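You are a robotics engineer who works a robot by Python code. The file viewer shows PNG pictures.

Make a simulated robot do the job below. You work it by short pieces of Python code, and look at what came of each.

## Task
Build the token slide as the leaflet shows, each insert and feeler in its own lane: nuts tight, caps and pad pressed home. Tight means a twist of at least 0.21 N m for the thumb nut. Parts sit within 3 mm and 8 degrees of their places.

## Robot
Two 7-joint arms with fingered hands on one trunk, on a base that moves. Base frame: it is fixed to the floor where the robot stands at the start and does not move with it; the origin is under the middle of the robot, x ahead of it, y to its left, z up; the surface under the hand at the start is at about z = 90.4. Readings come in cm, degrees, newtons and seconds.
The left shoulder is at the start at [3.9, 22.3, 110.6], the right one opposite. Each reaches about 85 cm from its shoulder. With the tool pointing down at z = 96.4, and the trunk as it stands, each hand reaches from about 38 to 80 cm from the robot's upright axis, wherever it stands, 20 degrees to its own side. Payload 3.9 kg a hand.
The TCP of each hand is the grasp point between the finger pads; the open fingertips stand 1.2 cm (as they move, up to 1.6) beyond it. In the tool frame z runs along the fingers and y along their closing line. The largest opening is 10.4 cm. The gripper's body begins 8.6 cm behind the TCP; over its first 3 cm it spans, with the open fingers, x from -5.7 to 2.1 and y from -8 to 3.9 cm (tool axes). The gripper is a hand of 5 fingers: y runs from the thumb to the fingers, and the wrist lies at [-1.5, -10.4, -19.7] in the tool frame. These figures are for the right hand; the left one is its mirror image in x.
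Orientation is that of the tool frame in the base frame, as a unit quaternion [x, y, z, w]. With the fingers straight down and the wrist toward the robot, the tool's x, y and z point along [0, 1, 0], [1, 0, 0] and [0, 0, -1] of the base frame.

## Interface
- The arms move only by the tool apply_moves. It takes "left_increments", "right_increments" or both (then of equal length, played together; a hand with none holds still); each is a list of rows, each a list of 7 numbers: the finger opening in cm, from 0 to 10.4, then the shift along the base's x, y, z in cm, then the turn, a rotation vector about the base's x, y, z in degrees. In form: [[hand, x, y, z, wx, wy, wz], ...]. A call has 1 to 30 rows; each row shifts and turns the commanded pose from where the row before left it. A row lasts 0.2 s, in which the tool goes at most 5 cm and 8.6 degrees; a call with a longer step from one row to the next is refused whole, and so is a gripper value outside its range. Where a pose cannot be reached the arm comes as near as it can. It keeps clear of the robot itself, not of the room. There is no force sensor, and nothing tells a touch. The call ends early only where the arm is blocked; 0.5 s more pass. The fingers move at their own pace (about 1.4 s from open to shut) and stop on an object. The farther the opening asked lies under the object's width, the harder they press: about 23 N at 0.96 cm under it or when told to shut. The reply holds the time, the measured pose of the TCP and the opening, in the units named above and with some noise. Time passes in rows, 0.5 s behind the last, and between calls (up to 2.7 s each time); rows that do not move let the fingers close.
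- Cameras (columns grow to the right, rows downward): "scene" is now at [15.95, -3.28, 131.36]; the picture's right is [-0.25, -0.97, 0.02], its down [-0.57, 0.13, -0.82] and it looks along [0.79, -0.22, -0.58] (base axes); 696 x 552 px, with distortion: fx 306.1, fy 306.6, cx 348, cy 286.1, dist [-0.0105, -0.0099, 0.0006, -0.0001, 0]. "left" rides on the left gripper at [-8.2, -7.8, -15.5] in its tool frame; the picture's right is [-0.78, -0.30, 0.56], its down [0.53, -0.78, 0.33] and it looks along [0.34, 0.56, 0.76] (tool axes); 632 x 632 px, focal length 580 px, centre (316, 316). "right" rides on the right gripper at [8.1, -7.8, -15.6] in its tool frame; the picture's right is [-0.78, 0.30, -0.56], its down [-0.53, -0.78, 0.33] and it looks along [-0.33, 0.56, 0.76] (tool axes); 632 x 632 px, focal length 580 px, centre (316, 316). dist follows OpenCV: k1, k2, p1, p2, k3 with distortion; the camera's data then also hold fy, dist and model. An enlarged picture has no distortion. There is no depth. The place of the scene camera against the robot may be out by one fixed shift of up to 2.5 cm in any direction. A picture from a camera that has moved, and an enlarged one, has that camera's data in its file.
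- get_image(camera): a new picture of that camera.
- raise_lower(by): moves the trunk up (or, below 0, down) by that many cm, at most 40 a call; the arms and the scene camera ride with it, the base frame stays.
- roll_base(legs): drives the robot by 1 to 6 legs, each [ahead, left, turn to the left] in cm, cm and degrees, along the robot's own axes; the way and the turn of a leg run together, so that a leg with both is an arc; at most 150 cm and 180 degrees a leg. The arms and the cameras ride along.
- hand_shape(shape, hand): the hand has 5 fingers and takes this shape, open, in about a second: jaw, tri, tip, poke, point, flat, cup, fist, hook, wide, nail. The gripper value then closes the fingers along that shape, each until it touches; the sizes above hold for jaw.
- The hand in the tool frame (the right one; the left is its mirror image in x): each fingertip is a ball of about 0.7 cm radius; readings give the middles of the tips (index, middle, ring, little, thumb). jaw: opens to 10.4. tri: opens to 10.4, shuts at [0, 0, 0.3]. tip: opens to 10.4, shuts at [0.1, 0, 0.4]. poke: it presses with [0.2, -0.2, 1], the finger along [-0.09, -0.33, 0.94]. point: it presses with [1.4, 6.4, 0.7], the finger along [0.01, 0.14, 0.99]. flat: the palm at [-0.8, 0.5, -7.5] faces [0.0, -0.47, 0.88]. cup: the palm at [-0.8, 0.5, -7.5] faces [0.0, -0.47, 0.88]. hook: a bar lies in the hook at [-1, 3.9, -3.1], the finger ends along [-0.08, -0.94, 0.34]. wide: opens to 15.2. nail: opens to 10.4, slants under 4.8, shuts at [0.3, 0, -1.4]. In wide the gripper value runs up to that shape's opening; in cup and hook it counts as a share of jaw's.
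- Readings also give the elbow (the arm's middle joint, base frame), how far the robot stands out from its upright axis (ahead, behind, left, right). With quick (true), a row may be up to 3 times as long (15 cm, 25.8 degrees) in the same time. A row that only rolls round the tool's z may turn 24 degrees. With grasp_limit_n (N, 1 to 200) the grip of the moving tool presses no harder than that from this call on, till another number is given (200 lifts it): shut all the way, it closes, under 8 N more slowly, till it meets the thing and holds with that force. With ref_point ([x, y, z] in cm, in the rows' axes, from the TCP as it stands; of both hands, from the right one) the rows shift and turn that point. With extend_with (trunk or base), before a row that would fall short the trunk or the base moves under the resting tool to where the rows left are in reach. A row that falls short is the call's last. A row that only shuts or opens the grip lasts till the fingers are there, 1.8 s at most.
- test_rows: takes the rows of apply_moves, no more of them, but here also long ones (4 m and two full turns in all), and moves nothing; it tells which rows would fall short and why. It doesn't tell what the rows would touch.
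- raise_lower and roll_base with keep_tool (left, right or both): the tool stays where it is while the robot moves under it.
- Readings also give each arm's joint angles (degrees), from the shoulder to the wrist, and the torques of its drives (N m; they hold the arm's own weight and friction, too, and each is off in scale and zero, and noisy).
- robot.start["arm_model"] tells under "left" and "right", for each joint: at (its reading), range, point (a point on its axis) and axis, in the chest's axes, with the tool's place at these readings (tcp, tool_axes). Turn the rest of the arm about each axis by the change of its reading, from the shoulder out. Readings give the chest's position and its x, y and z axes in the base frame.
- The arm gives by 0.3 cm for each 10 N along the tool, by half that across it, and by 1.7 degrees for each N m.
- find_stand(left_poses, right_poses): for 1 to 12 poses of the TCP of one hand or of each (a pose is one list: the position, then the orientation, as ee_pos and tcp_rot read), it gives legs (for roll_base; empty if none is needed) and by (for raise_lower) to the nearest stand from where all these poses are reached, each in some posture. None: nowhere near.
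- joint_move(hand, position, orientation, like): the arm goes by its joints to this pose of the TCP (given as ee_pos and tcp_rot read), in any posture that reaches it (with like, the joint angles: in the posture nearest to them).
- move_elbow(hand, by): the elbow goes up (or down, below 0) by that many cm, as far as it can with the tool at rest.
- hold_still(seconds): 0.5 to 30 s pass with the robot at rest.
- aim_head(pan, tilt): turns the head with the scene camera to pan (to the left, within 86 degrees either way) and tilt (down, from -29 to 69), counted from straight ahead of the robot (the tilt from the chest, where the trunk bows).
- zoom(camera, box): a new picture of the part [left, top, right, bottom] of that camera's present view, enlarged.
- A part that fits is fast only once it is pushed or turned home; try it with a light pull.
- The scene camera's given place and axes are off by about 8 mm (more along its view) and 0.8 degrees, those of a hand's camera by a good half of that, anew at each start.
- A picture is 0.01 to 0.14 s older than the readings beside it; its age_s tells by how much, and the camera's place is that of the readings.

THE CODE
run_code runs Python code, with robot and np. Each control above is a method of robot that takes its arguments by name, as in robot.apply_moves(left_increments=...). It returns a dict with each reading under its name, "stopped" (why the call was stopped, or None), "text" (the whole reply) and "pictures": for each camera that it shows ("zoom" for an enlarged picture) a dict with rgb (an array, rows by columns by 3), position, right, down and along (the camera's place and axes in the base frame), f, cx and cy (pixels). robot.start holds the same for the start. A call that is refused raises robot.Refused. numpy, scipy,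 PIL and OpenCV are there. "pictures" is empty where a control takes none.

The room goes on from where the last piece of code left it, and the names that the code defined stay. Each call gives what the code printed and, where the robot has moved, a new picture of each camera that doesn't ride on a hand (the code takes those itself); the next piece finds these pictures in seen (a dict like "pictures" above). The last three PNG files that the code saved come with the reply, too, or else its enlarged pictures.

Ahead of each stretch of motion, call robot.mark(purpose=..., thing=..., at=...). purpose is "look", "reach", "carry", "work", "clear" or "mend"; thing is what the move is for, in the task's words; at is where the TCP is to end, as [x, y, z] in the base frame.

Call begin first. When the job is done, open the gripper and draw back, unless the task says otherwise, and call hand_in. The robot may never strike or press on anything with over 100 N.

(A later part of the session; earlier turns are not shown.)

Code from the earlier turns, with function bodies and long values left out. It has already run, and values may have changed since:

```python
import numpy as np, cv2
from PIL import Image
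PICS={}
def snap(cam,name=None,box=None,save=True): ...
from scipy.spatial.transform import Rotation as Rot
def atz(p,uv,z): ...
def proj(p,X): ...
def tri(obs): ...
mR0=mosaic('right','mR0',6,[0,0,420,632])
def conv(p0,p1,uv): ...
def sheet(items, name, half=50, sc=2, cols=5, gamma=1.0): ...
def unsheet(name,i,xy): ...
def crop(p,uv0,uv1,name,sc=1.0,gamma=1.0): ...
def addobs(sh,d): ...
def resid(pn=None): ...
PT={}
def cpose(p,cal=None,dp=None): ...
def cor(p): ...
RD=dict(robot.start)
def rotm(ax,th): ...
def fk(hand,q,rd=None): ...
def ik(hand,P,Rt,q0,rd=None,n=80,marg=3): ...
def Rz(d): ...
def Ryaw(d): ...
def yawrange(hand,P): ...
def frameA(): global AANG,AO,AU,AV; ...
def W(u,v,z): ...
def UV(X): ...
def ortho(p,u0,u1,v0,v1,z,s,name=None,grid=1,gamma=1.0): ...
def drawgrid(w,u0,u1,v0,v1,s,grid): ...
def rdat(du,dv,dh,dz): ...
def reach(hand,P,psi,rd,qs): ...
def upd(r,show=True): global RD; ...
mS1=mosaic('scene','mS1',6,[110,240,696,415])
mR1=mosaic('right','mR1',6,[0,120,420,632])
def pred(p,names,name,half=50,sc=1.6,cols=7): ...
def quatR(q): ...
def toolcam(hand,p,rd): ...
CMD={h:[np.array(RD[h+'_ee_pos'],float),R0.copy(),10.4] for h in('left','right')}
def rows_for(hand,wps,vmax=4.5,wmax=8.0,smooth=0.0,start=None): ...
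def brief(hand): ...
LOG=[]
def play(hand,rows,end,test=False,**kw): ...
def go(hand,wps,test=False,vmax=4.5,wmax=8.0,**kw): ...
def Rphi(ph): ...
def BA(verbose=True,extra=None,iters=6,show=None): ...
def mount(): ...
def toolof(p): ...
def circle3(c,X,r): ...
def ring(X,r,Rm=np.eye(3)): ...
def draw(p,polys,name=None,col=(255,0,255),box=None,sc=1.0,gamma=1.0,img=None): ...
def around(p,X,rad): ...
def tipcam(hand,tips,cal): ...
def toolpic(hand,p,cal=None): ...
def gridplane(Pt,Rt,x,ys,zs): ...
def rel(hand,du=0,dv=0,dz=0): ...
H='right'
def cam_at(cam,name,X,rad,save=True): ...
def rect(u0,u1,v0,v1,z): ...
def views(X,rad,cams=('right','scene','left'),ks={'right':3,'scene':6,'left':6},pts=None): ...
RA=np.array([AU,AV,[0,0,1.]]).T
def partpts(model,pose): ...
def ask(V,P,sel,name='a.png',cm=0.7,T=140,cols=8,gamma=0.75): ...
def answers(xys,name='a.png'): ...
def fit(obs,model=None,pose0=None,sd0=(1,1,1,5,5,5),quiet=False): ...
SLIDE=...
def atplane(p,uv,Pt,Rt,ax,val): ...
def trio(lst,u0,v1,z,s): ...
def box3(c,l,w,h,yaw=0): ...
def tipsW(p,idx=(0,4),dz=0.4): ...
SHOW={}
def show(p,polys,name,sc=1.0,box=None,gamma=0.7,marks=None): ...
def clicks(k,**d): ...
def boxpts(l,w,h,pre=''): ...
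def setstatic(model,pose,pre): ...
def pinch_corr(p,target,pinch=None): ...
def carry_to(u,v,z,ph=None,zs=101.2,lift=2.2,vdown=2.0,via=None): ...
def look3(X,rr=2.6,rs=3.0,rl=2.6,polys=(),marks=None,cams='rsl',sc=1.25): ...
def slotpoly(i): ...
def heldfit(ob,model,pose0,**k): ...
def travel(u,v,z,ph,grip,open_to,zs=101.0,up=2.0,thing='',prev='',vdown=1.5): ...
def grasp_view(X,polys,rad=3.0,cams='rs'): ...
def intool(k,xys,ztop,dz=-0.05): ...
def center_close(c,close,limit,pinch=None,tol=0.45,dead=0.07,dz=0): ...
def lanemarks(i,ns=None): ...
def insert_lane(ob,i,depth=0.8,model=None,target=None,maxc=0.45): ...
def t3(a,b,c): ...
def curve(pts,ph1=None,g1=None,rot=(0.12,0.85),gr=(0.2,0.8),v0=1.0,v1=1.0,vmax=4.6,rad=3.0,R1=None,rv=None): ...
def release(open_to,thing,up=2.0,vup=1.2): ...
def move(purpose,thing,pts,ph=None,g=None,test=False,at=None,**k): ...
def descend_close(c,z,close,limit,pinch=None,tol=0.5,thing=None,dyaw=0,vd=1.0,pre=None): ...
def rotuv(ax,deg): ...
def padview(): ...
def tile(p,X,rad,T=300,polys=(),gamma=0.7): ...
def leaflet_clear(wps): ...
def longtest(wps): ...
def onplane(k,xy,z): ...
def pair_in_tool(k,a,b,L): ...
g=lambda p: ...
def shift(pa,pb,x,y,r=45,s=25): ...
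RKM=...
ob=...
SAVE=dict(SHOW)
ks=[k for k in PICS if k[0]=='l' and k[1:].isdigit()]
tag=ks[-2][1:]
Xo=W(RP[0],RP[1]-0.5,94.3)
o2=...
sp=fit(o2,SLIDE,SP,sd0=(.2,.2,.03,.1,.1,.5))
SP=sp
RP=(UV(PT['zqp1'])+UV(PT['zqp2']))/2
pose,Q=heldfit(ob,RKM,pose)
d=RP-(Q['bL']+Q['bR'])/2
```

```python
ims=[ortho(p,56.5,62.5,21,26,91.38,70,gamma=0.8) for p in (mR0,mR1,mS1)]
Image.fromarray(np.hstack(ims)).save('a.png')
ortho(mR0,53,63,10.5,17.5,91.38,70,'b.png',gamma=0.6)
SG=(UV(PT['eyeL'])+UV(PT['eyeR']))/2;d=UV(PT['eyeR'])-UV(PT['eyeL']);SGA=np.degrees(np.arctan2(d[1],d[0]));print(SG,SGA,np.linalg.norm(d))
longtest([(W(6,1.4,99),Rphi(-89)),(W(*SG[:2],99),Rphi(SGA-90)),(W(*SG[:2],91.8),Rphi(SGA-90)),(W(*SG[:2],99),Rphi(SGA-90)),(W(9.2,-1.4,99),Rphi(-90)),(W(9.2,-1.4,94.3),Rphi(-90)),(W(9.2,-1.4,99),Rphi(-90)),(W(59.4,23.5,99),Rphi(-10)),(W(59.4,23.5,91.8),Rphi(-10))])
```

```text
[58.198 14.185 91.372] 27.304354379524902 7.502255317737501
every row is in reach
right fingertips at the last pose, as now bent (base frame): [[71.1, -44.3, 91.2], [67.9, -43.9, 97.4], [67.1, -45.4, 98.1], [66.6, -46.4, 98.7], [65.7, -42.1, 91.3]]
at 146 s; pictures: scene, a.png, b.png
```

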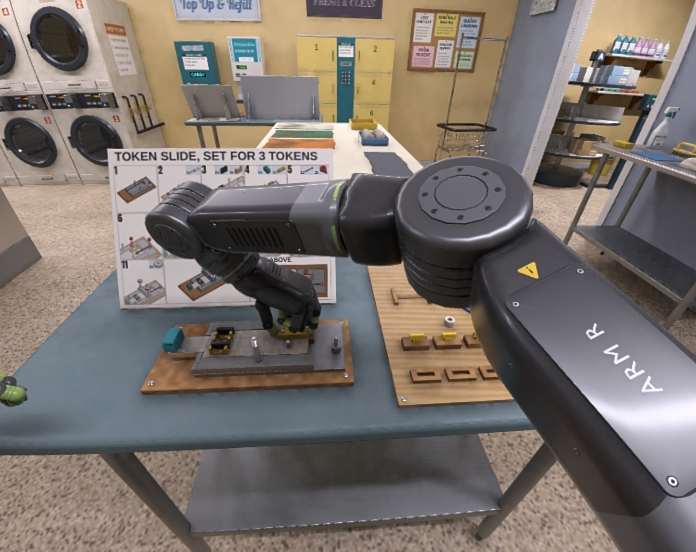

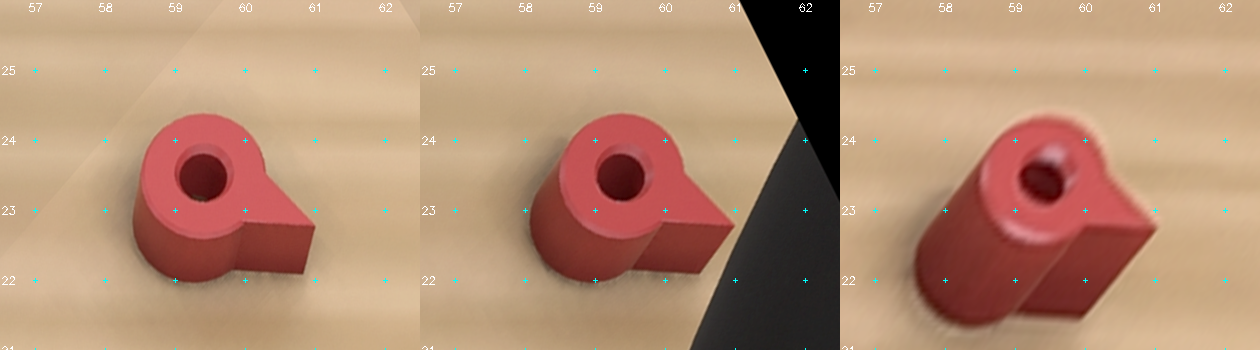

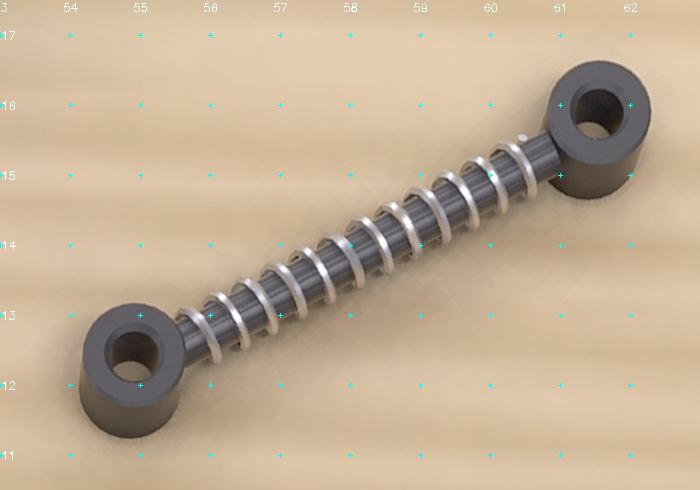

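```python
release(5.4,'rack',up=2.2)
s=UV(CMD[H][0])
move('reach','spring',[(s[0],s[1],99.5),(SG[0],SG[1],99),(SG[0],SG[1],93.8)],SGA-90,10.0,v0=2,v1=0.6,gr=(0.3,0.8),at=(SG[0],SG[1],91.9))
X=W(SG[0],SG[1],91.38);V=grasp_view(X+[0,0,0.6],[],rad=7,cams='r')
p=cam_at('left','tmp',W(6,0.5,93.3),4);show(p,[],'c.png',sc=0.8)
print(RD['right_fingertips'],RD['right_joint torques'])
```

```text
t 147.5 uvz [ 5.95   1.537 96.62 ] err [ 0.086  0.134 -0.231] rot err [-0.    0.   -0.01] grip 5.39 q [115.1, -3.0, -111.7, 58.0, 102.5, -115.4, 153.4] chest [3.83, 18.83, 110.25]
t 152.2 uvz [58.013 14.275 93.68 ] err [ 0.124  0.164 -0.12 ] rot err [ 0.23  0.03 -0.03] grip 10.09 q [116.6, 58.8, -120.1, 66.6, 67.7, -77.4, 84.2] chest [3.6, 18.52, 111.11]
[[0.0, 5.7, 0.3], [-0.87, -0.45, -4.68], [-2.52, -0.72, -5.53], [-3.52, -0.84, -6.16], [0.03, -5.86, 0.18]] [13.99, -3.22, 5.74, -1.44, -0.58, 0.15, -0.02]
at 152 s; pictures: scene, a.png, c.png
```

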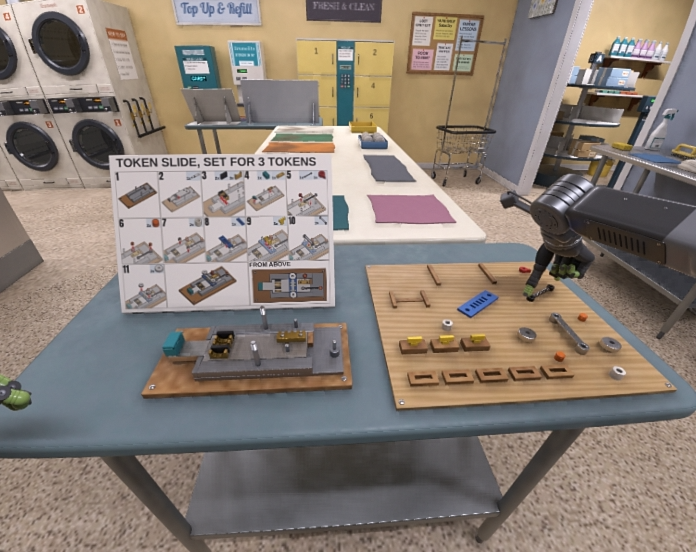

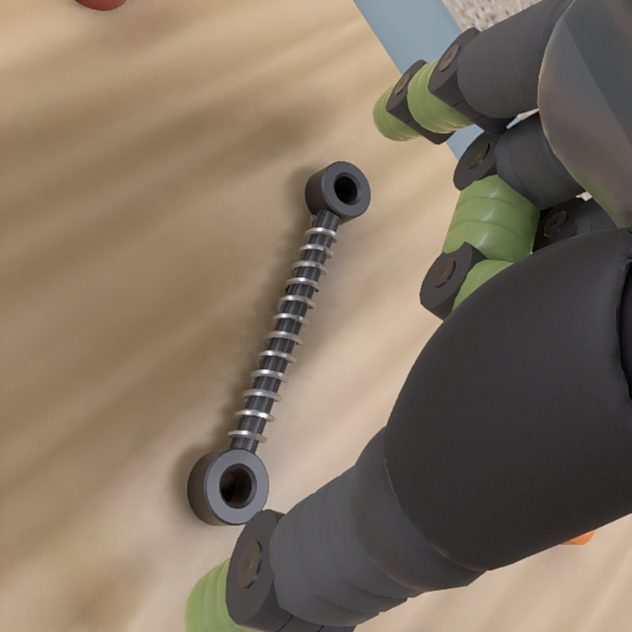

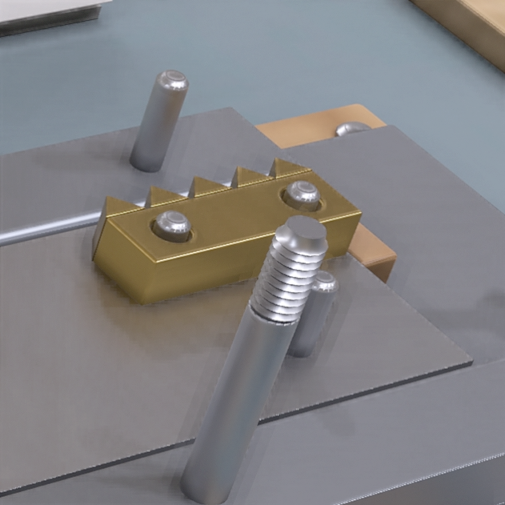

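```python
c=intool('a',[(345,188),(238,485)],91.38);ang=np.degrees(np.arctan2(c[0][0]-c[1][0],c[0][1]-c[1][1]));print(np.linalg.norm(c[0]-c[1]),ang)
def low_grasp(ctr,close,limit,thing,z=91.72,pinch=(0.08,-0.08),dyaw=0,pre=None,dwell=2,tol=0.5):
    e=np.array([ctr[0]-pinch[0],ctr[1]-pinch[1],0]);assert np.abs(e).max()<tol,e
    d=CMD[H][1]@e;print('centre by uv',(RA.T@d).round(2));P=CMD[H][0]+d
    t0=RD['right_joint torques'][0]
    robot.mark(purpose='reach',thing=thing,at=[float(P[0]),float(P[1]),z])
    go(H,[(P-[0,0,0.7],Rz(dyaw)@CMD[H][1],None,0.8),(np.r_[P[:2],z+0.5],None,pre,0.8),(np.r_[P[:2],z],None,None,0.25),(None,None,None),(None,None,close)]+[(None,None,None)]*dwell,grasp_limit_n=limit)
    print('dtorque',round(RD['right_joint torques'][0]-t0,2),RD['right_fingertips'][0],RD['right_fingertips'][4])
def lift_check(thing,at,h=1.7):
    robot.mark(purpose='carry',thing=thing,at=[float(x) for x in W(*at)])
    go(H,[(rel(H,0,0,0.4),None,None,0.4),(rel(H,0,0,h),None,None,0.7)]);print(RD['right_fingertips'][0],RD['right_fingertips'][4])
low_grasp(c.mean(0),7.9,9,'spring',dyaw=ang if abs(ang)>0.7 else 0)
V=grasp_view(X,[],rad=6.5)
```

```text
in tool [[0.01, 3.95, 2.37], [-0.06, -3.53, 2.37]] mean [-0.03  0.21  2.37]
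7.479498766717023 0.5083599386783203
centre by uv [ 0.31  0.04 -0.  ]
t 154.5 uvz [58.382 14.215 91.91 ] err [0.016 0.123 0.19 ] rot err [-0.08 -0.24  0.08] grip 9.25 q [114.7, 59.0, -121.5, 66.7, 67.6, -74.8, 85.8] chest [3.49, 18.67, 111.28]
dtorque -2.4 [0.02, 4.81, 0.51] [0.03, -4.99, 0.39]
at 155 s; pictures: scene, a.png, b.png
```

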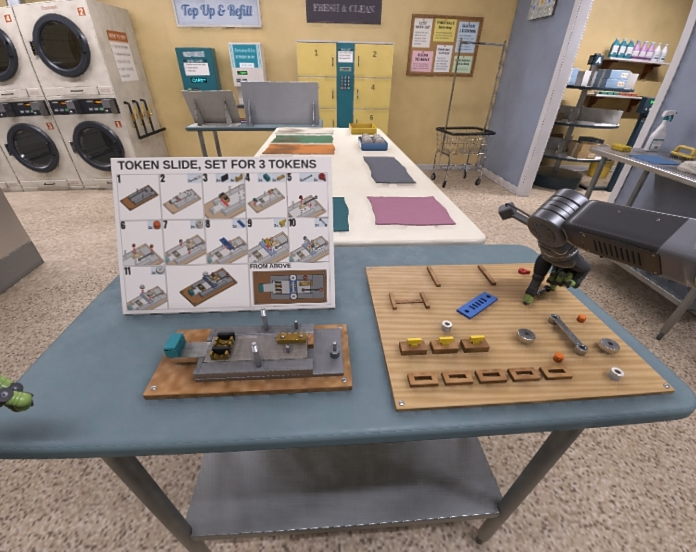

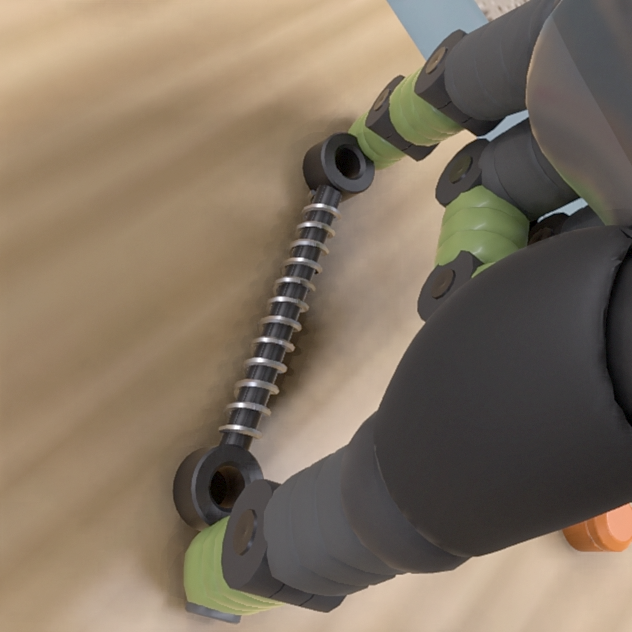

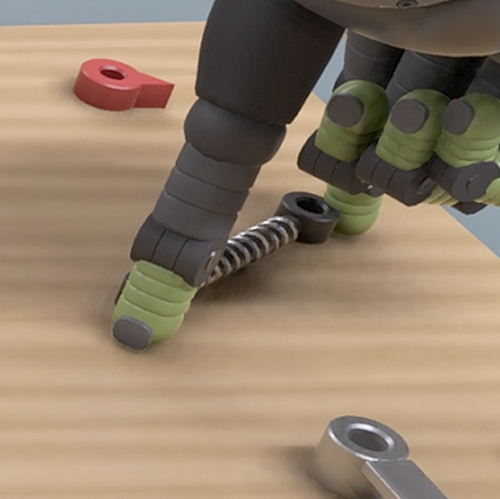

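```python
print(pair_in_tool('a',(347,161),(228,487),7.5))
p=snap('right',box=[290,250,396,356]);q=toolpic('right',p)
w1=draw(q,[circle3(q,np.array(RD['right_fingertips'][0])+[0.09,0,0.4],0.7)],gamma=0.7)
p=cam_at('scene','tmp',W(62,16.2,91.3),2.5);w2=tile(p,W(62,16.2,91.3),2.5,632)
Image.fromarray(np.hstack([w1,w2])).save('a.png')
```

```text
[[ 0.741  3.565  0.53 ]
 [ 0.729 -3.935  0.53 ]]
at 155 s; pictures: a.png
```

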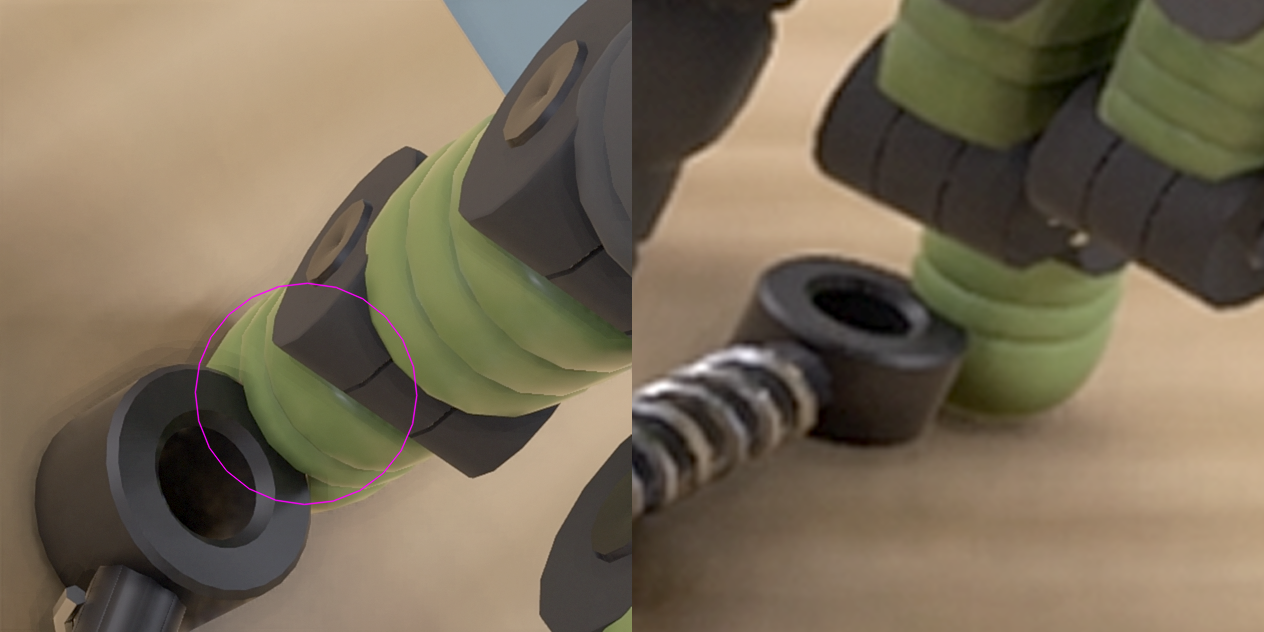

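```python
b=around(p,W(62,16.2,91.3),2.5);sc=632/(b[2]-b[0])*1.002
print('right eye now',UV(atz(cor(p),np.array(b[:2])+np.array([229,305])/sc,91.38)),'was',UV(PT['eyeR']))
print('pawl',onplane('b',(112,72),91.38),'barF',onplane('b',(369,438),91.86),UV(PT['barF']))
Pt,Rt=toolof(V['right']);print('tool',UV(Pt),'cmd',UV(CMD[H][0]))
for xy in((347,161),(228,487)): print(onplane('a',xy,91.38))
print(RD['right_joint torques'])
```

```text
right eye now [61.29  16.278 91.38 ] was [61.532 15.905 91.372]
pawl [59.427 23.525 91.38 ] barF [55.909  5.733 91.86 ] [55.899  5.722 91.866]
tool [58.434 14.073 91.849] cmd [58.506 14.223 91.72 ]
[61.206 16.372 91.38 ]
[54.578 12.933 91.38 ]
[11.59, -2.04, 4.19, -0.46, 0.01, 0.12, 0.0]
at 155 s; pictures: none, as the robot has not moved
```

```python
robot.mark(purpose='mend',thing='spring',at=[float(x) for x in W(57.95,14.6,92.0)])
go(H,[(rel(H,0,0,0.3),None,10.3),(None,None,None),(rel(H,-0.2,0.2,3.6),None,None,1.7)],grasp_limit_n=5)
r=upd(robot.hand_shape(shape='nail',hand='right'),False);print(RD['right_fingertips']);CMD[H][2]=10.4
V=grasp_view(X+[0,0,1.5],[],rad=7,cams='r')
```

```text
t 155.9 uvz [58.22  14.417 95.27 ] err [ 0.011  0.086 -0.05 ] rot err [ 0.24 -0.08  0.08] grip 9.25 q [117.3, 58.3, -119.5, 65.4, 68.1, -78.4, 82.6] chest [3.57, 18.46, 111.45]
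[[-0.04, 5.89, 0.2], [-0.85, -0.39, -4.7], [-2.56, -0.79, -5.5], [-3.54, -0.84, -6.26], [-0.02, -5.9, 0.13]]
at 157 s; pictures: scene, a.png
```

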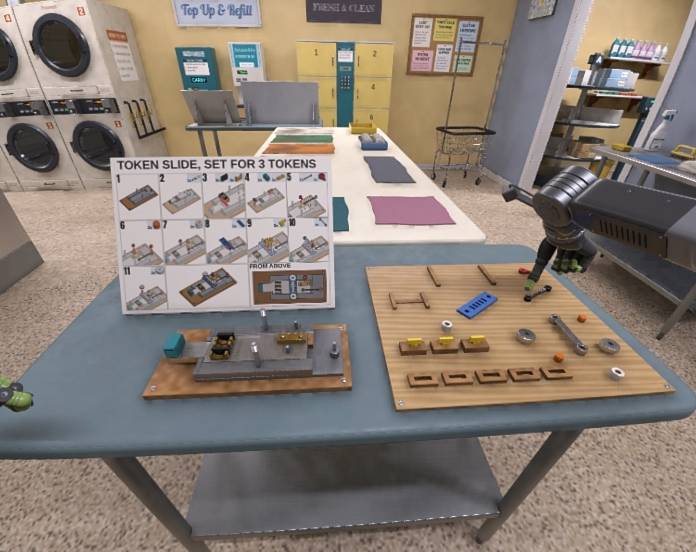

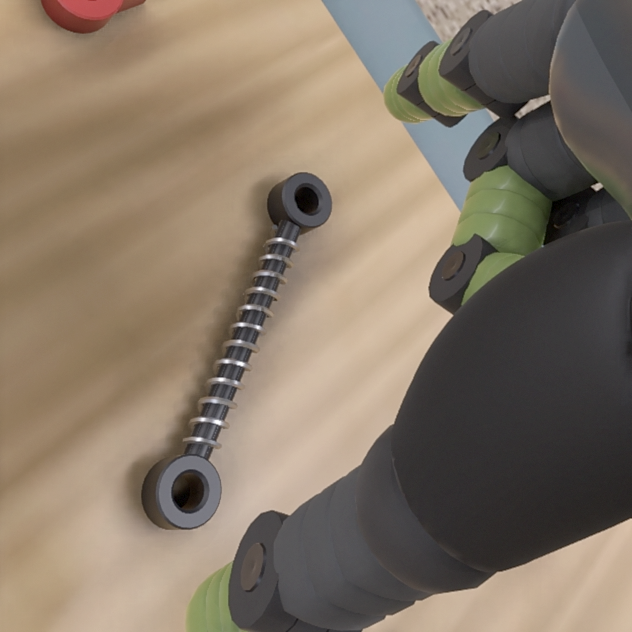

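```python
c=intool('a',[(306,198),(188,491)],91.38);ang=np.degrees(np.arctan2(c[0][0]-c[1][0],c[0][1]-c[1][1]));print(np.linalg.norm(c[0]-c[1]),ang)
SG=UV(CMD[H][0]+CMD[H][1]@c.mean(0));print(SG,onplane('a',(306,198),91.38),onplane('a',(188,491),91.38))
d=CMD[H][1]@(c[0]-c[1]);SGA=np.degrees(np.arctan2(d@AV,d@AU));print(SGA)
R2=Rphi(SGA);P=W(SG[0],SG[1],93.6)-R2@np.array([0.3,0,0])
go(H,[(P,R2,1.9)],wmax=8.3)
print(RD['right_fingertips'])
X=W(SG[0],SG[1],91.38);V=grasp_view(X+[0,0,1.5],[],rad=5)
```

```text
in tool [[0.35, 3.68, 3.89], [0.36, -3.83, 3.89]] mean [ 0.35 -0.08  3.89]
7.50964110987596 -0.11045403432520616
[58.074 14.701 91.43 ] [61.037 16.558 91.38 ] [54.403 13.12  91.38 ]
27.19390034519969
t 159.6 uvz [58.219 15.049 93.37 ] err [ 0.23  0.08 -0.23] rot err [-0.05 -0.25  0.13] grip 2.59 q [104.7, 65.3, -102.2, 46.1, 119.4, -60.5, -42.3] chest [3.57, 18.42, 111.43]
[[0.19, 1.78, -1.47], [-0.88, -0.44, -4.78], [-2.5, -0.78, -5.62], [-3.54, -0.84, -6.26], [0.22, -2.19, -1.5]]
at 160 s; pictures: scene, a.png, b.png
```

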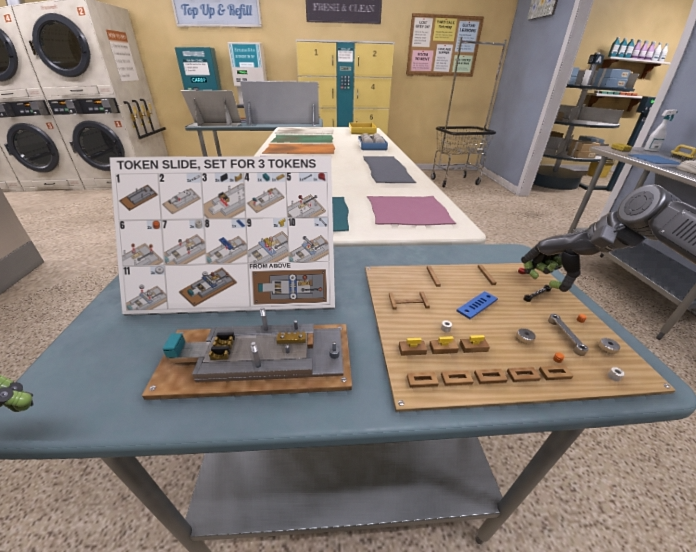

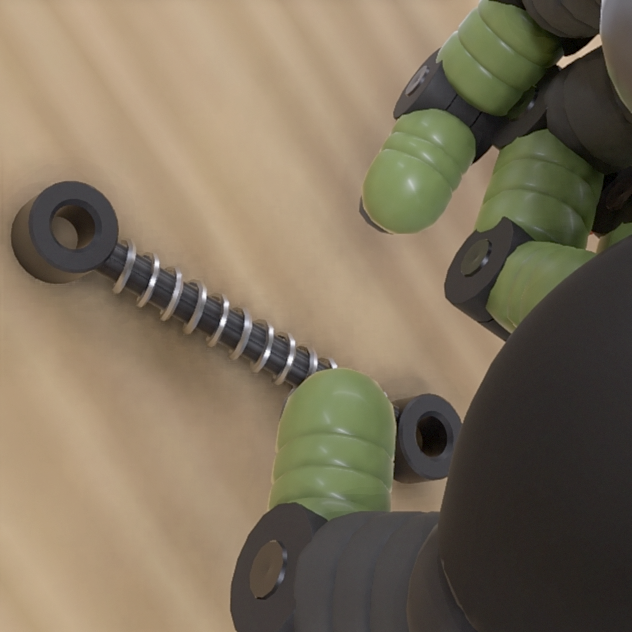

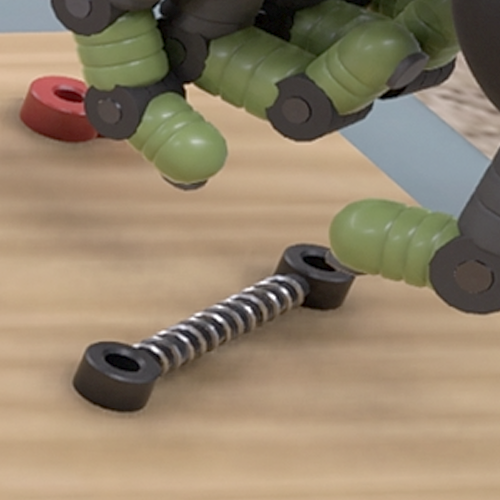

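```python
def dclick(k,xy): p,o,sc=SHOW[k];return (p,o+np.array(xy,float)/sc)
ob=clicks('a',eL=(74,226),eR=(432,436))+clicks('b',eL=(122,360),eR=(319,261))
SGM=dict(eL=(-3.75,0,0),eR=(3.75,0,0),bL=(-3.75,0,-0.85),bR=(3.75,0,-0.85))
pose=fit(ob,SGM,[SG[0],SG[1],91.38,0,0,SGA],sd0=(.5,.5,.03,.1,.1,3))
Pt,Rt=toolof(V['right']);print(UV(Pt),UV(CMD[H][0]),'spring in tool',Rt.T@(W(*pose[:3])-Pt))
for a_,b_ in(((378,228),(190,187)),((405,191),(192,153))):
    X_,e=tri([(cor(dclick('a',a_)[0]),dclick('a',a_)[1]),(cor(dclick('b',b_)[0]),dclick('b',b_)[1])]);print(Rt.T@(X_-Pt),e)
for xy in((332,262),(357,274),(360,231)): print(atplane(*dclick('b',xy),Pt,Rt,0,0.3))
print(intool('a',[(74,226),(432,436)],91.38))
```

```text
pose [58.07  14.6   91.375 -0.    -0.001 27.157] sd [0.073 0.078 0.029 0.1   0.096 0.188]
res r.eL:0.00 r.eR:0.00 s.eL:0.01 s.eR:0.00
r138 [ 0.008  0.014  0.023 -0.003  0.    -0.006]
s138 [-0.006 -0.014  0.01  -0.032 -0.004 -0.023]
[58.229 15.087 93.459] [58.341 14.839 93.6  ] spring in tool [ 0.365 -0.368  2.082]
[ 0.126  1.383 -0.06 ] [0.036, 0.036]
[ 0.395  1.584 -0.999] [0.024, 0.024]
[ 0.3   -1.899 -0.133]
[ 0.3   -2.437 -0.151]
[ 0.3   -2.118 -1.078]
in tool [[4.09, -0.33, 2.17], [-3.44, -0.34, 2.17]] mean [ 0.33 -0.33  2.17]
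[[ 4.091 -0.326  2.17 ]
 [-3.44  -0.336  2.17 ]]
at 160 s; pictures: none, as the robot has not moved
```

```python
e=np.array([0.33-0.28,-0.34+0.25,0]);P=CMD[H][0]+CMD[H][1]@e;t0=RD['right_joint torques'][0]
go(H,[(np.r_[P[:2],92.6],None,None,1.0),(np.r_[P[:2],91.0],None,None,0.8),(np.r_[P[:2],90.35],None,None,0.25)])
print('dtorque',RD['right_joint torques'][0]-t0,RD['right_fingertips'][0],RD['right_fingertips'][4])
V=grasp_view(X,[],rad=4.6)
```

```text
t 161.5 uvz [58.173 14.816 90.07 ] err [ 0.11   0.147 -0.28 ] rot err [ 0.02 -0.16 -0.03] grip 2.0 q [99.8, 65.9, -101.0, 47.2, 120.8, -56.8, -43.5] chest [3.56, 18.42, 111.43]
dtorque -0.2900000000000009 [0.35, 1.76, -1.48] [0.2, -1.82, -1.44]
at 162 s; pictures: scene, a.png, b.png
```

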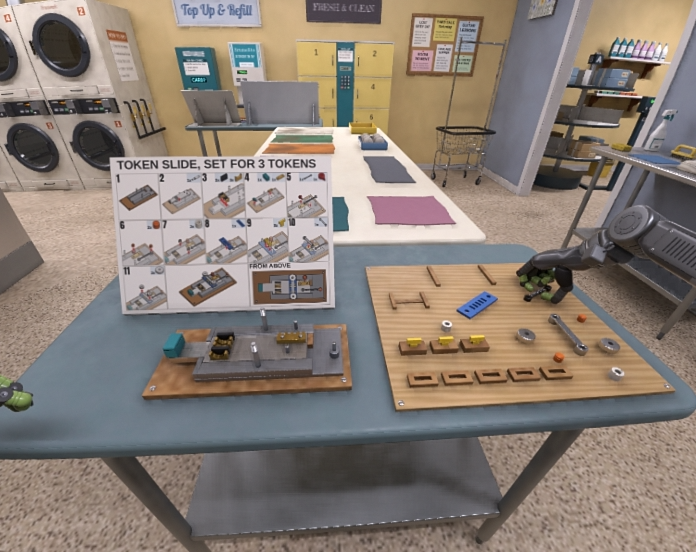

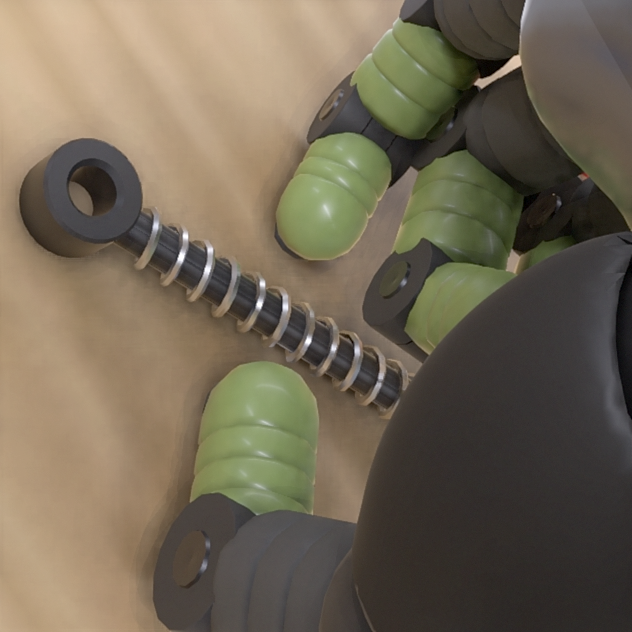

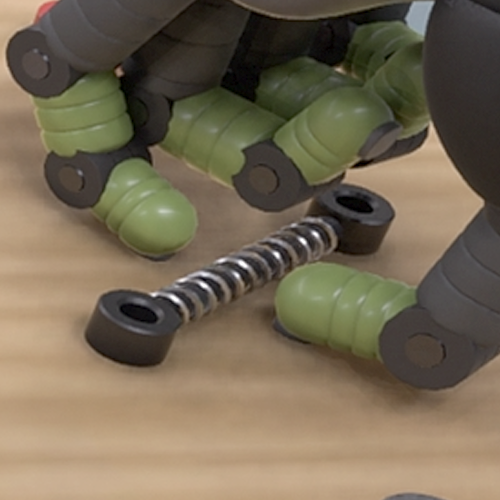

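```python
P=CMD[H][0]+CMD[H][1]@np.array([0,-0.17,0.25])
go(H,[(P,None,None,0.2)])
print('dtorque',RD['right_joint torques'][0]-t0,RD['right_joint torques'],LOG[-2][2]['right_joint torques'],RD['right_fingertips'][0],RD['right_fingertips'][4])
V=grasp_view(X,[],rad=4.6)
```

```text
t 162.4 uvz [58.249 14.739 90.1  ] err [0.184 0.134 0.   ] rot err [ 0.14 -0.39 -0.03] grip 1.98 q [99.5, 66.0, -100.8, 46.9, 121.1, -56.7, -43.9] chest [3.52, 18.48, 111.43]
dtorque -1.4700000000000006 [11.17, 1.14, 4.08, -0.39, 0.13, 0.38, -0.07] [12.35, 0.72, 5.13, -0.33, 0.5, 0.56, -0.02] [0.35, 1.76, -1.48] [0.2, -1.82, -1.44]
at 162 s; pictures: scene, a.png, b.png
```

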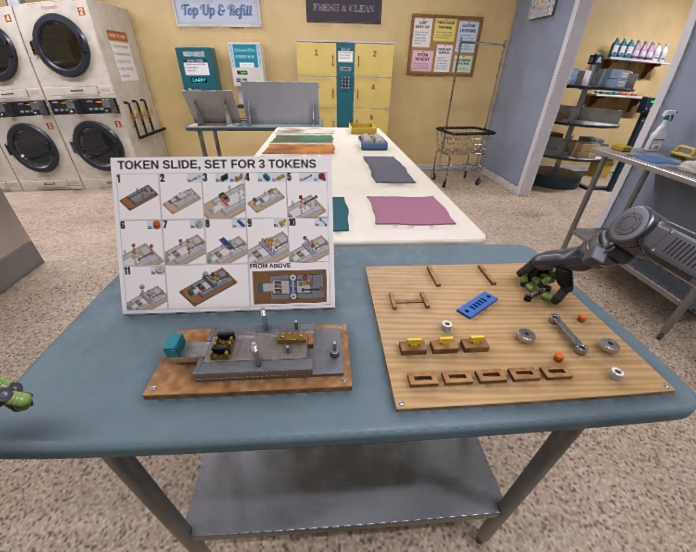

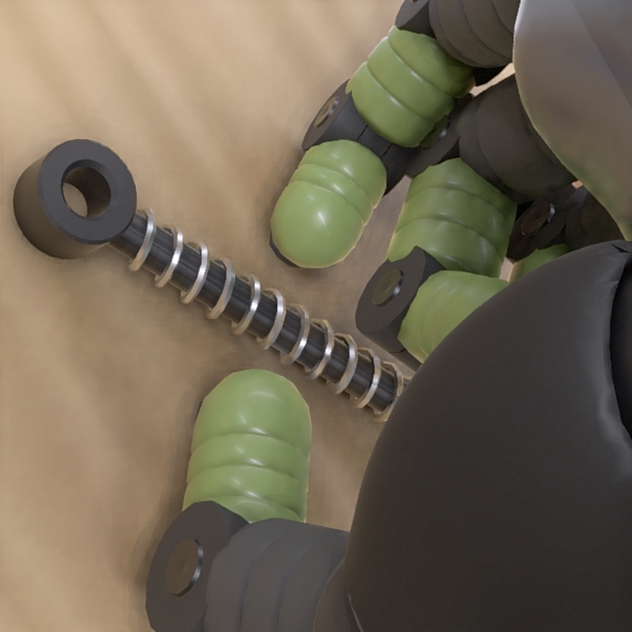

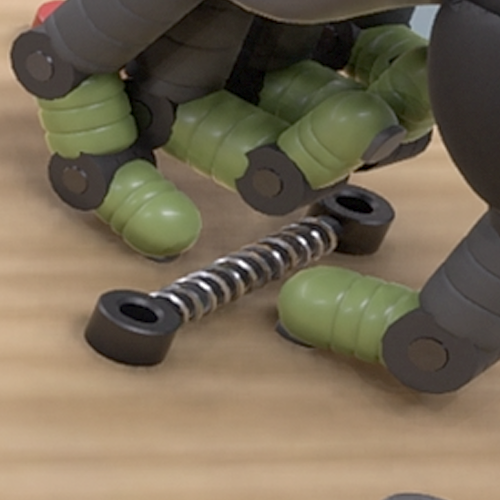

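```python
go(H,[(None,None,0.0),(None,None,None),(None,None,None)],grasp_limit_n=5)
print('dtorque',RD['right_joint torques'][0]-t0,RD['right_fingertips'][0],RD['right_fingertips'][4])
V=grasp_view(X,[],rad=4.6)
```

```text
t 163.6 uvz [58.263 14.772 90.1  ] err [0.214 0.114 0.   ] rot err [ 0.14 -0.39 -0.03] grip 0.65 q [99.6, 66.0, -100.8, 46.9, 121.1, -56.7, -43.9] chest [3.54, 18.47, 111.42]
dtorque -1.6799999999999997 [0.39, 0.81, -1.26] [0.23, -1.25, -1.54]
at 164 s; pictures: scene, a.png, b.png
```

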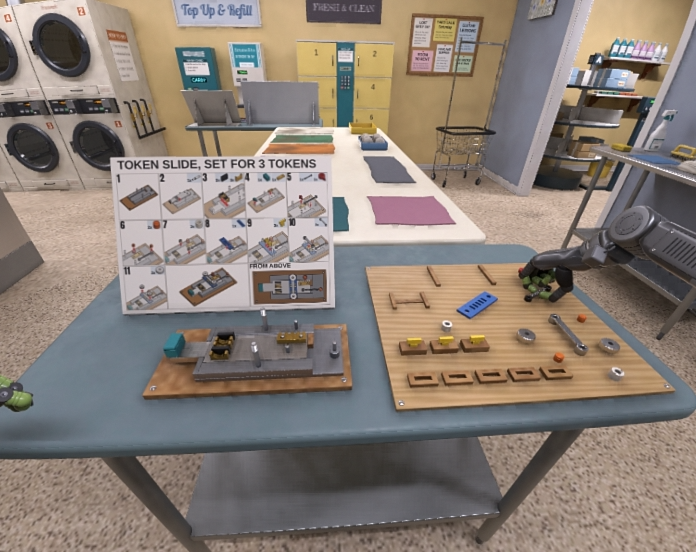

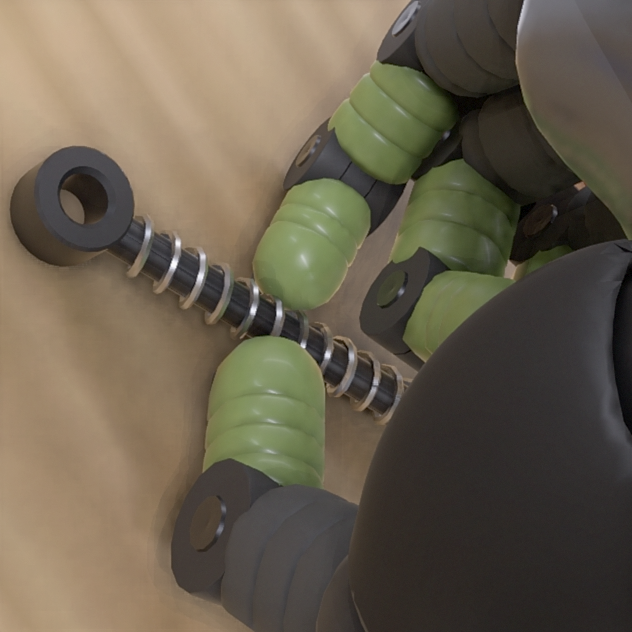

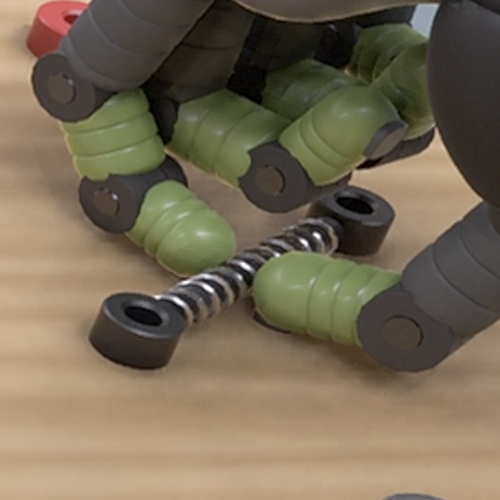

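```python
lift_check('spring',(9.23,-1.37,92.7),h=2.0)
V=grasp_view(X+[0,0,1.6],[],rad=4.8)
```

```text
t 165.0 uvz [58.34  14.482 91.72 ] err [-0.086  0.094 -0.38 ] rot err [-0.02  0.16 -0.03] grip 0.44 q [101.6, 66.0, -100.4, 47.0, 119.0, -59.1, -42.6] chest [3.45, 18.58, 111.44]
[0.39, 0.81, -1.26] [0.2, -1.12, -1.58]
at 165 s; pictures: scene, a.png, b.png
```

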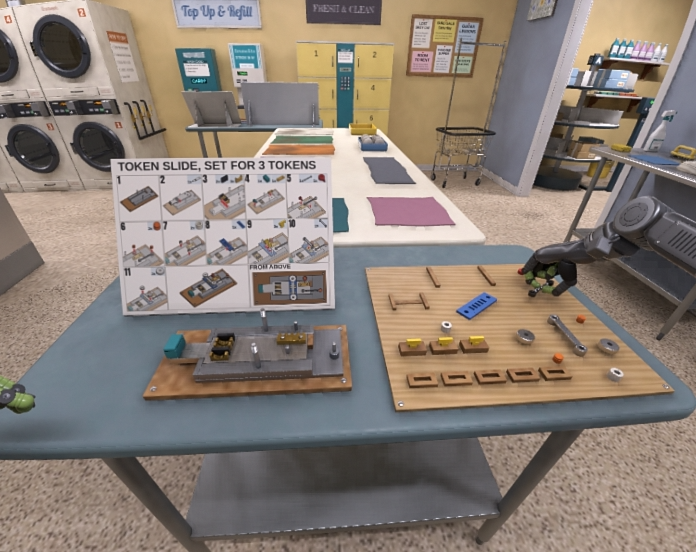

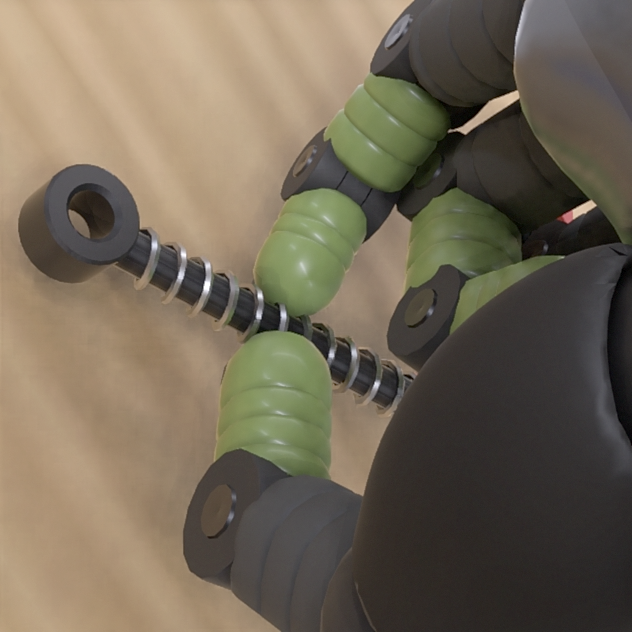

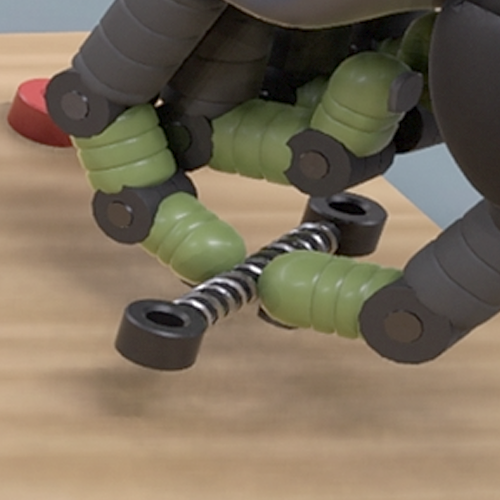

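```python
ST=(UV(PT['zqp3'])+UV(PT['spin']))/2;print(ST,np.linalg.norm((PT['zqp3']-PT['spin'])[:2]))
s=UV(CMD[H][0])
move('carry','spring',[(s[0],s[1],96.5),(ST[0]+0.3,ST[1]+0.2,97.5),(ST[0]+0.3,ST[1]+0.2,95.1)],0,v0=0.9,v1=0.5,vmax=4.0,rad=2,rot=(0.1,0.7),at=(ST[0]+0.3,ST[1]+0.2,93))
print(RD['right_fingertips'][0],RD['right_fingertips'][4])
V=look3(W(ST[0],ST[1],95),rr=5.2,rl=4.4,rs=5.2,marks={n:PT[n] for n in('zqp1','zqp2','zqp3','spin','ppin','studN')})
for k in 'abc':
    p,o,sc=SHOW[k];show(p,[],k+'.png',sc=sc*1.4,box=[o[0],o[1],o[0]+640/sc,o[1]+640/sc],marks={n:PT[n] for n in('zqp1','zqp2','zqp3','spin','ppin','studN')})
```

```text
[ 9.234 -1.375 94.381] 7.403378451746096
t 169.8 uvz [ 9.383 -1.011 94.89 ] err [ 0.19   0.117 -0.21 ] rot err [-0.15  0.18 -0.06] grip 0.34 q [115.5, 28.3, -107.7, 110.9, 66.4, -79.0, 97.5] chest [3.28, 18.78, 111.84]
[0.47, 0.67, -1.34] [0.26, -1.21, -1.49]
at 170 s; pictures: scene, a.png, b.png, c.png
```

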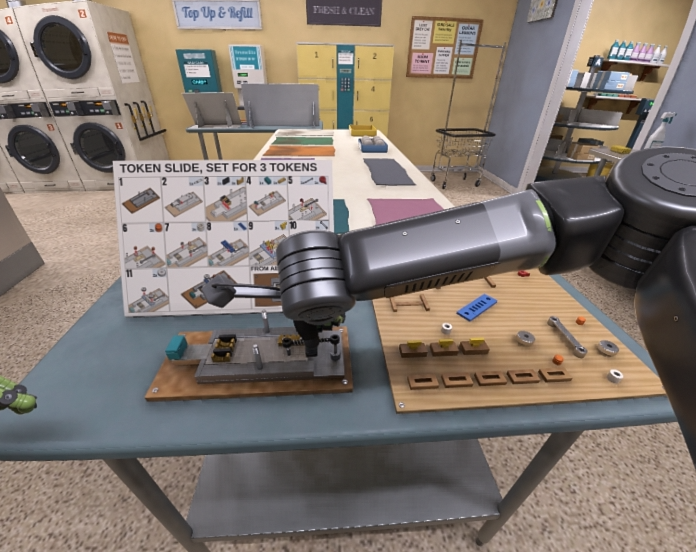

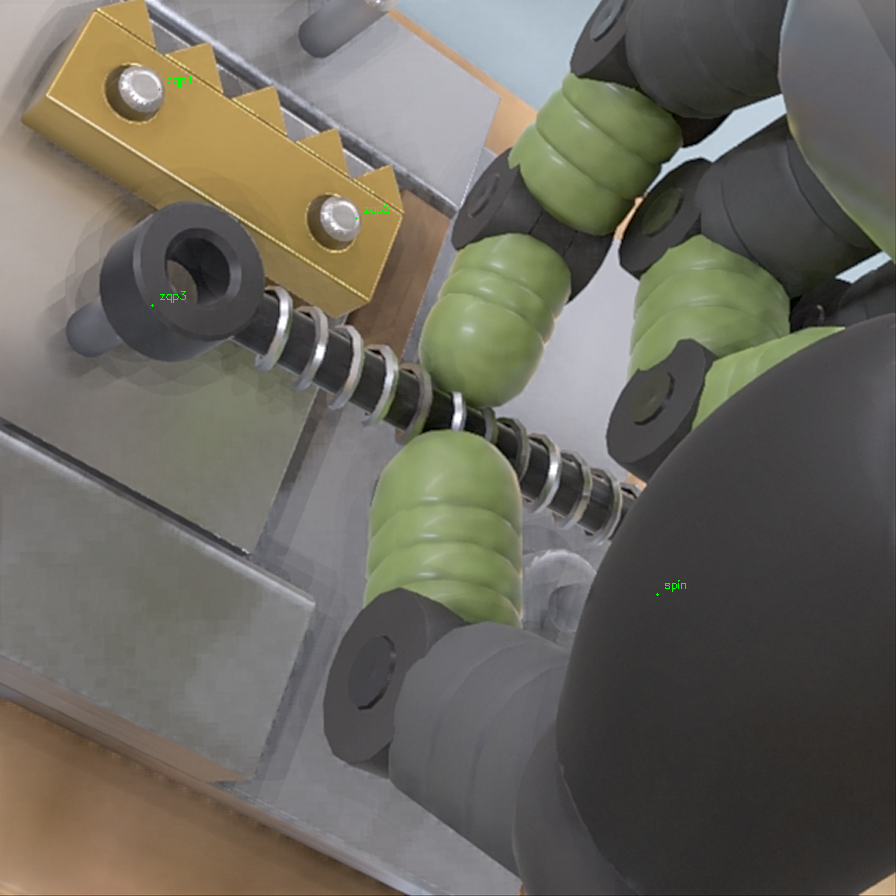

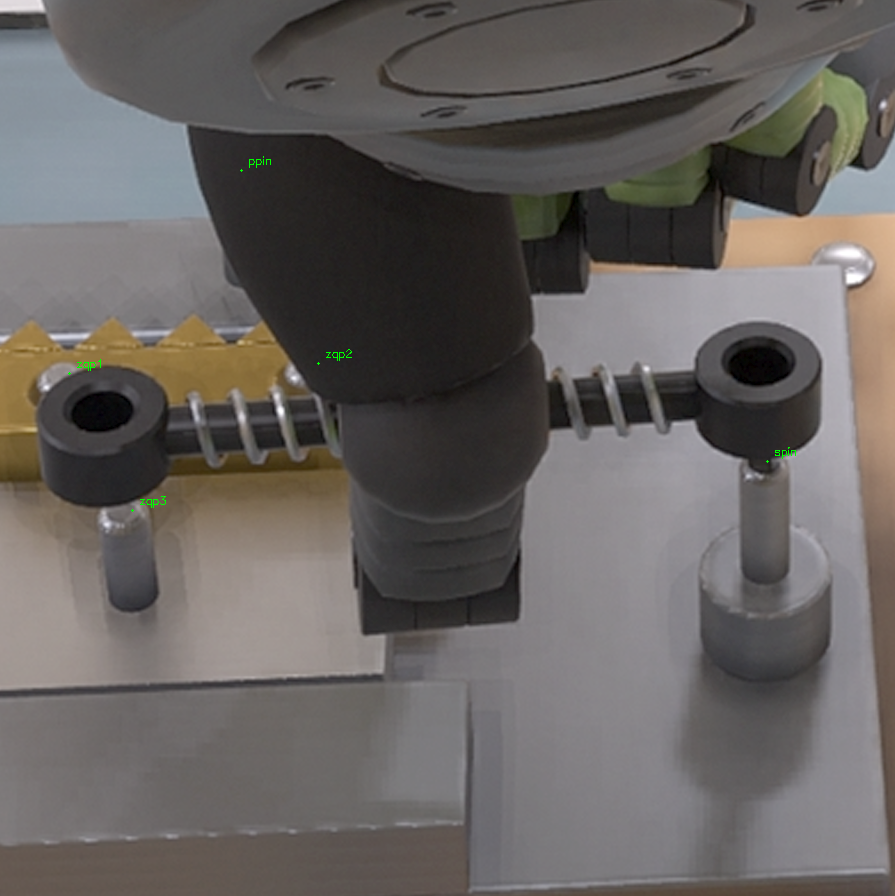

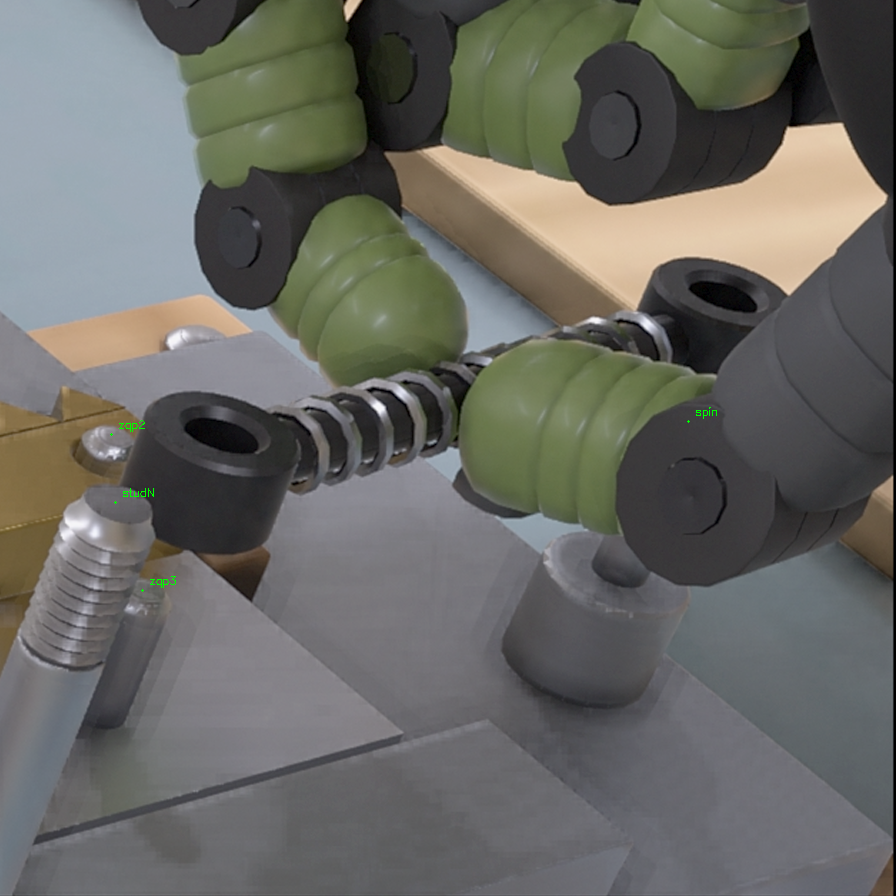

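```python
ob=clicks('a',zqp1=(143,87),zqp2=(341,217),eL=(201,270),bL=(165,290))
ob+=clicks('b',zqp3=(123,511),spin=(764,469),asFR=(844,263),eL=(103,408),eR=(759,361),bL=(104,462),bR=(759,417))
ob+=clicks('c',zqp2=(108,435),studN=(118,503),zqp3=(146,590),eL=(224,432),eR=(722,293),bL=(202,510))
pose,Q=heldfit(ob,SGM,[ST[0],ST[1],96,0,0,0],sd0=(1,1,1,15,8,8));print(Q)
def cyl(pose,x,r,h,y=0):
    Rm=RA@Rot.from_euler('xyz',pose[3:],degrees=True).as_matrix();c=W(*pose[:3])+Rm@np.array([x,y,0])
    return [ring(c,r,Rm),ring(c-Rm[:,2]*h,r,Rm)]
Q2=partpts(SGM,pose);pl_=cyl(pose,-3.75,0.74,0.85)+cyl(pose,3.75,0.74,0.85)
Image.fromarray(np.hstack([tile(V['right'],Q2['eL'],1.3,320,pl_),tile(V['left'],Q2['eL'],1.3,320,pl_),tile(V['scene'],Q2['eL'],1.3,320,pl_),tile(V['scene'],Q2['eR'],1.3,320,pl_)])).save('d.png')
```

```text
pose [ 9.213 -1.321 95.994 -2.364  1.704  4.248] sd [0.016 0.02  0.02  1.217 0.185 0.195]
res r.zqp1:0.02 r.zqp2:0.03 r.eL:0.00 r.bL:0.04 s.zqp3:0.03 s.spin:0.08 s.asFR:0.06 s.eL:0.01 s.eR:0.03 s.bL:0.04 s.bR:0.01 l.zqp2:0.05 l.studN:0.01 l.zqp3:0.03 l.eL:0.05 l.eR:0.01 l.bL:0.06
r143 [-0.023 -0.141  0.121 -0.031 -0.049  0.004]
s143 [ 0.059 -0.071 -0.041 -0.036  0.011  0.02 ]
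l143 [ 0.029  0.027 -0.004 -0.049  0.015 -0.016]
{'eL': array([ 5.475, -1.598, 96.105]), 'eR': array([12.951, -1.043, 95.882]), 'bL': array([ 5.452, -1.635, 95.256]), 'bR': array([12.928, -1.08 , 95.033])}
at 170 s; pictures: d.png
```

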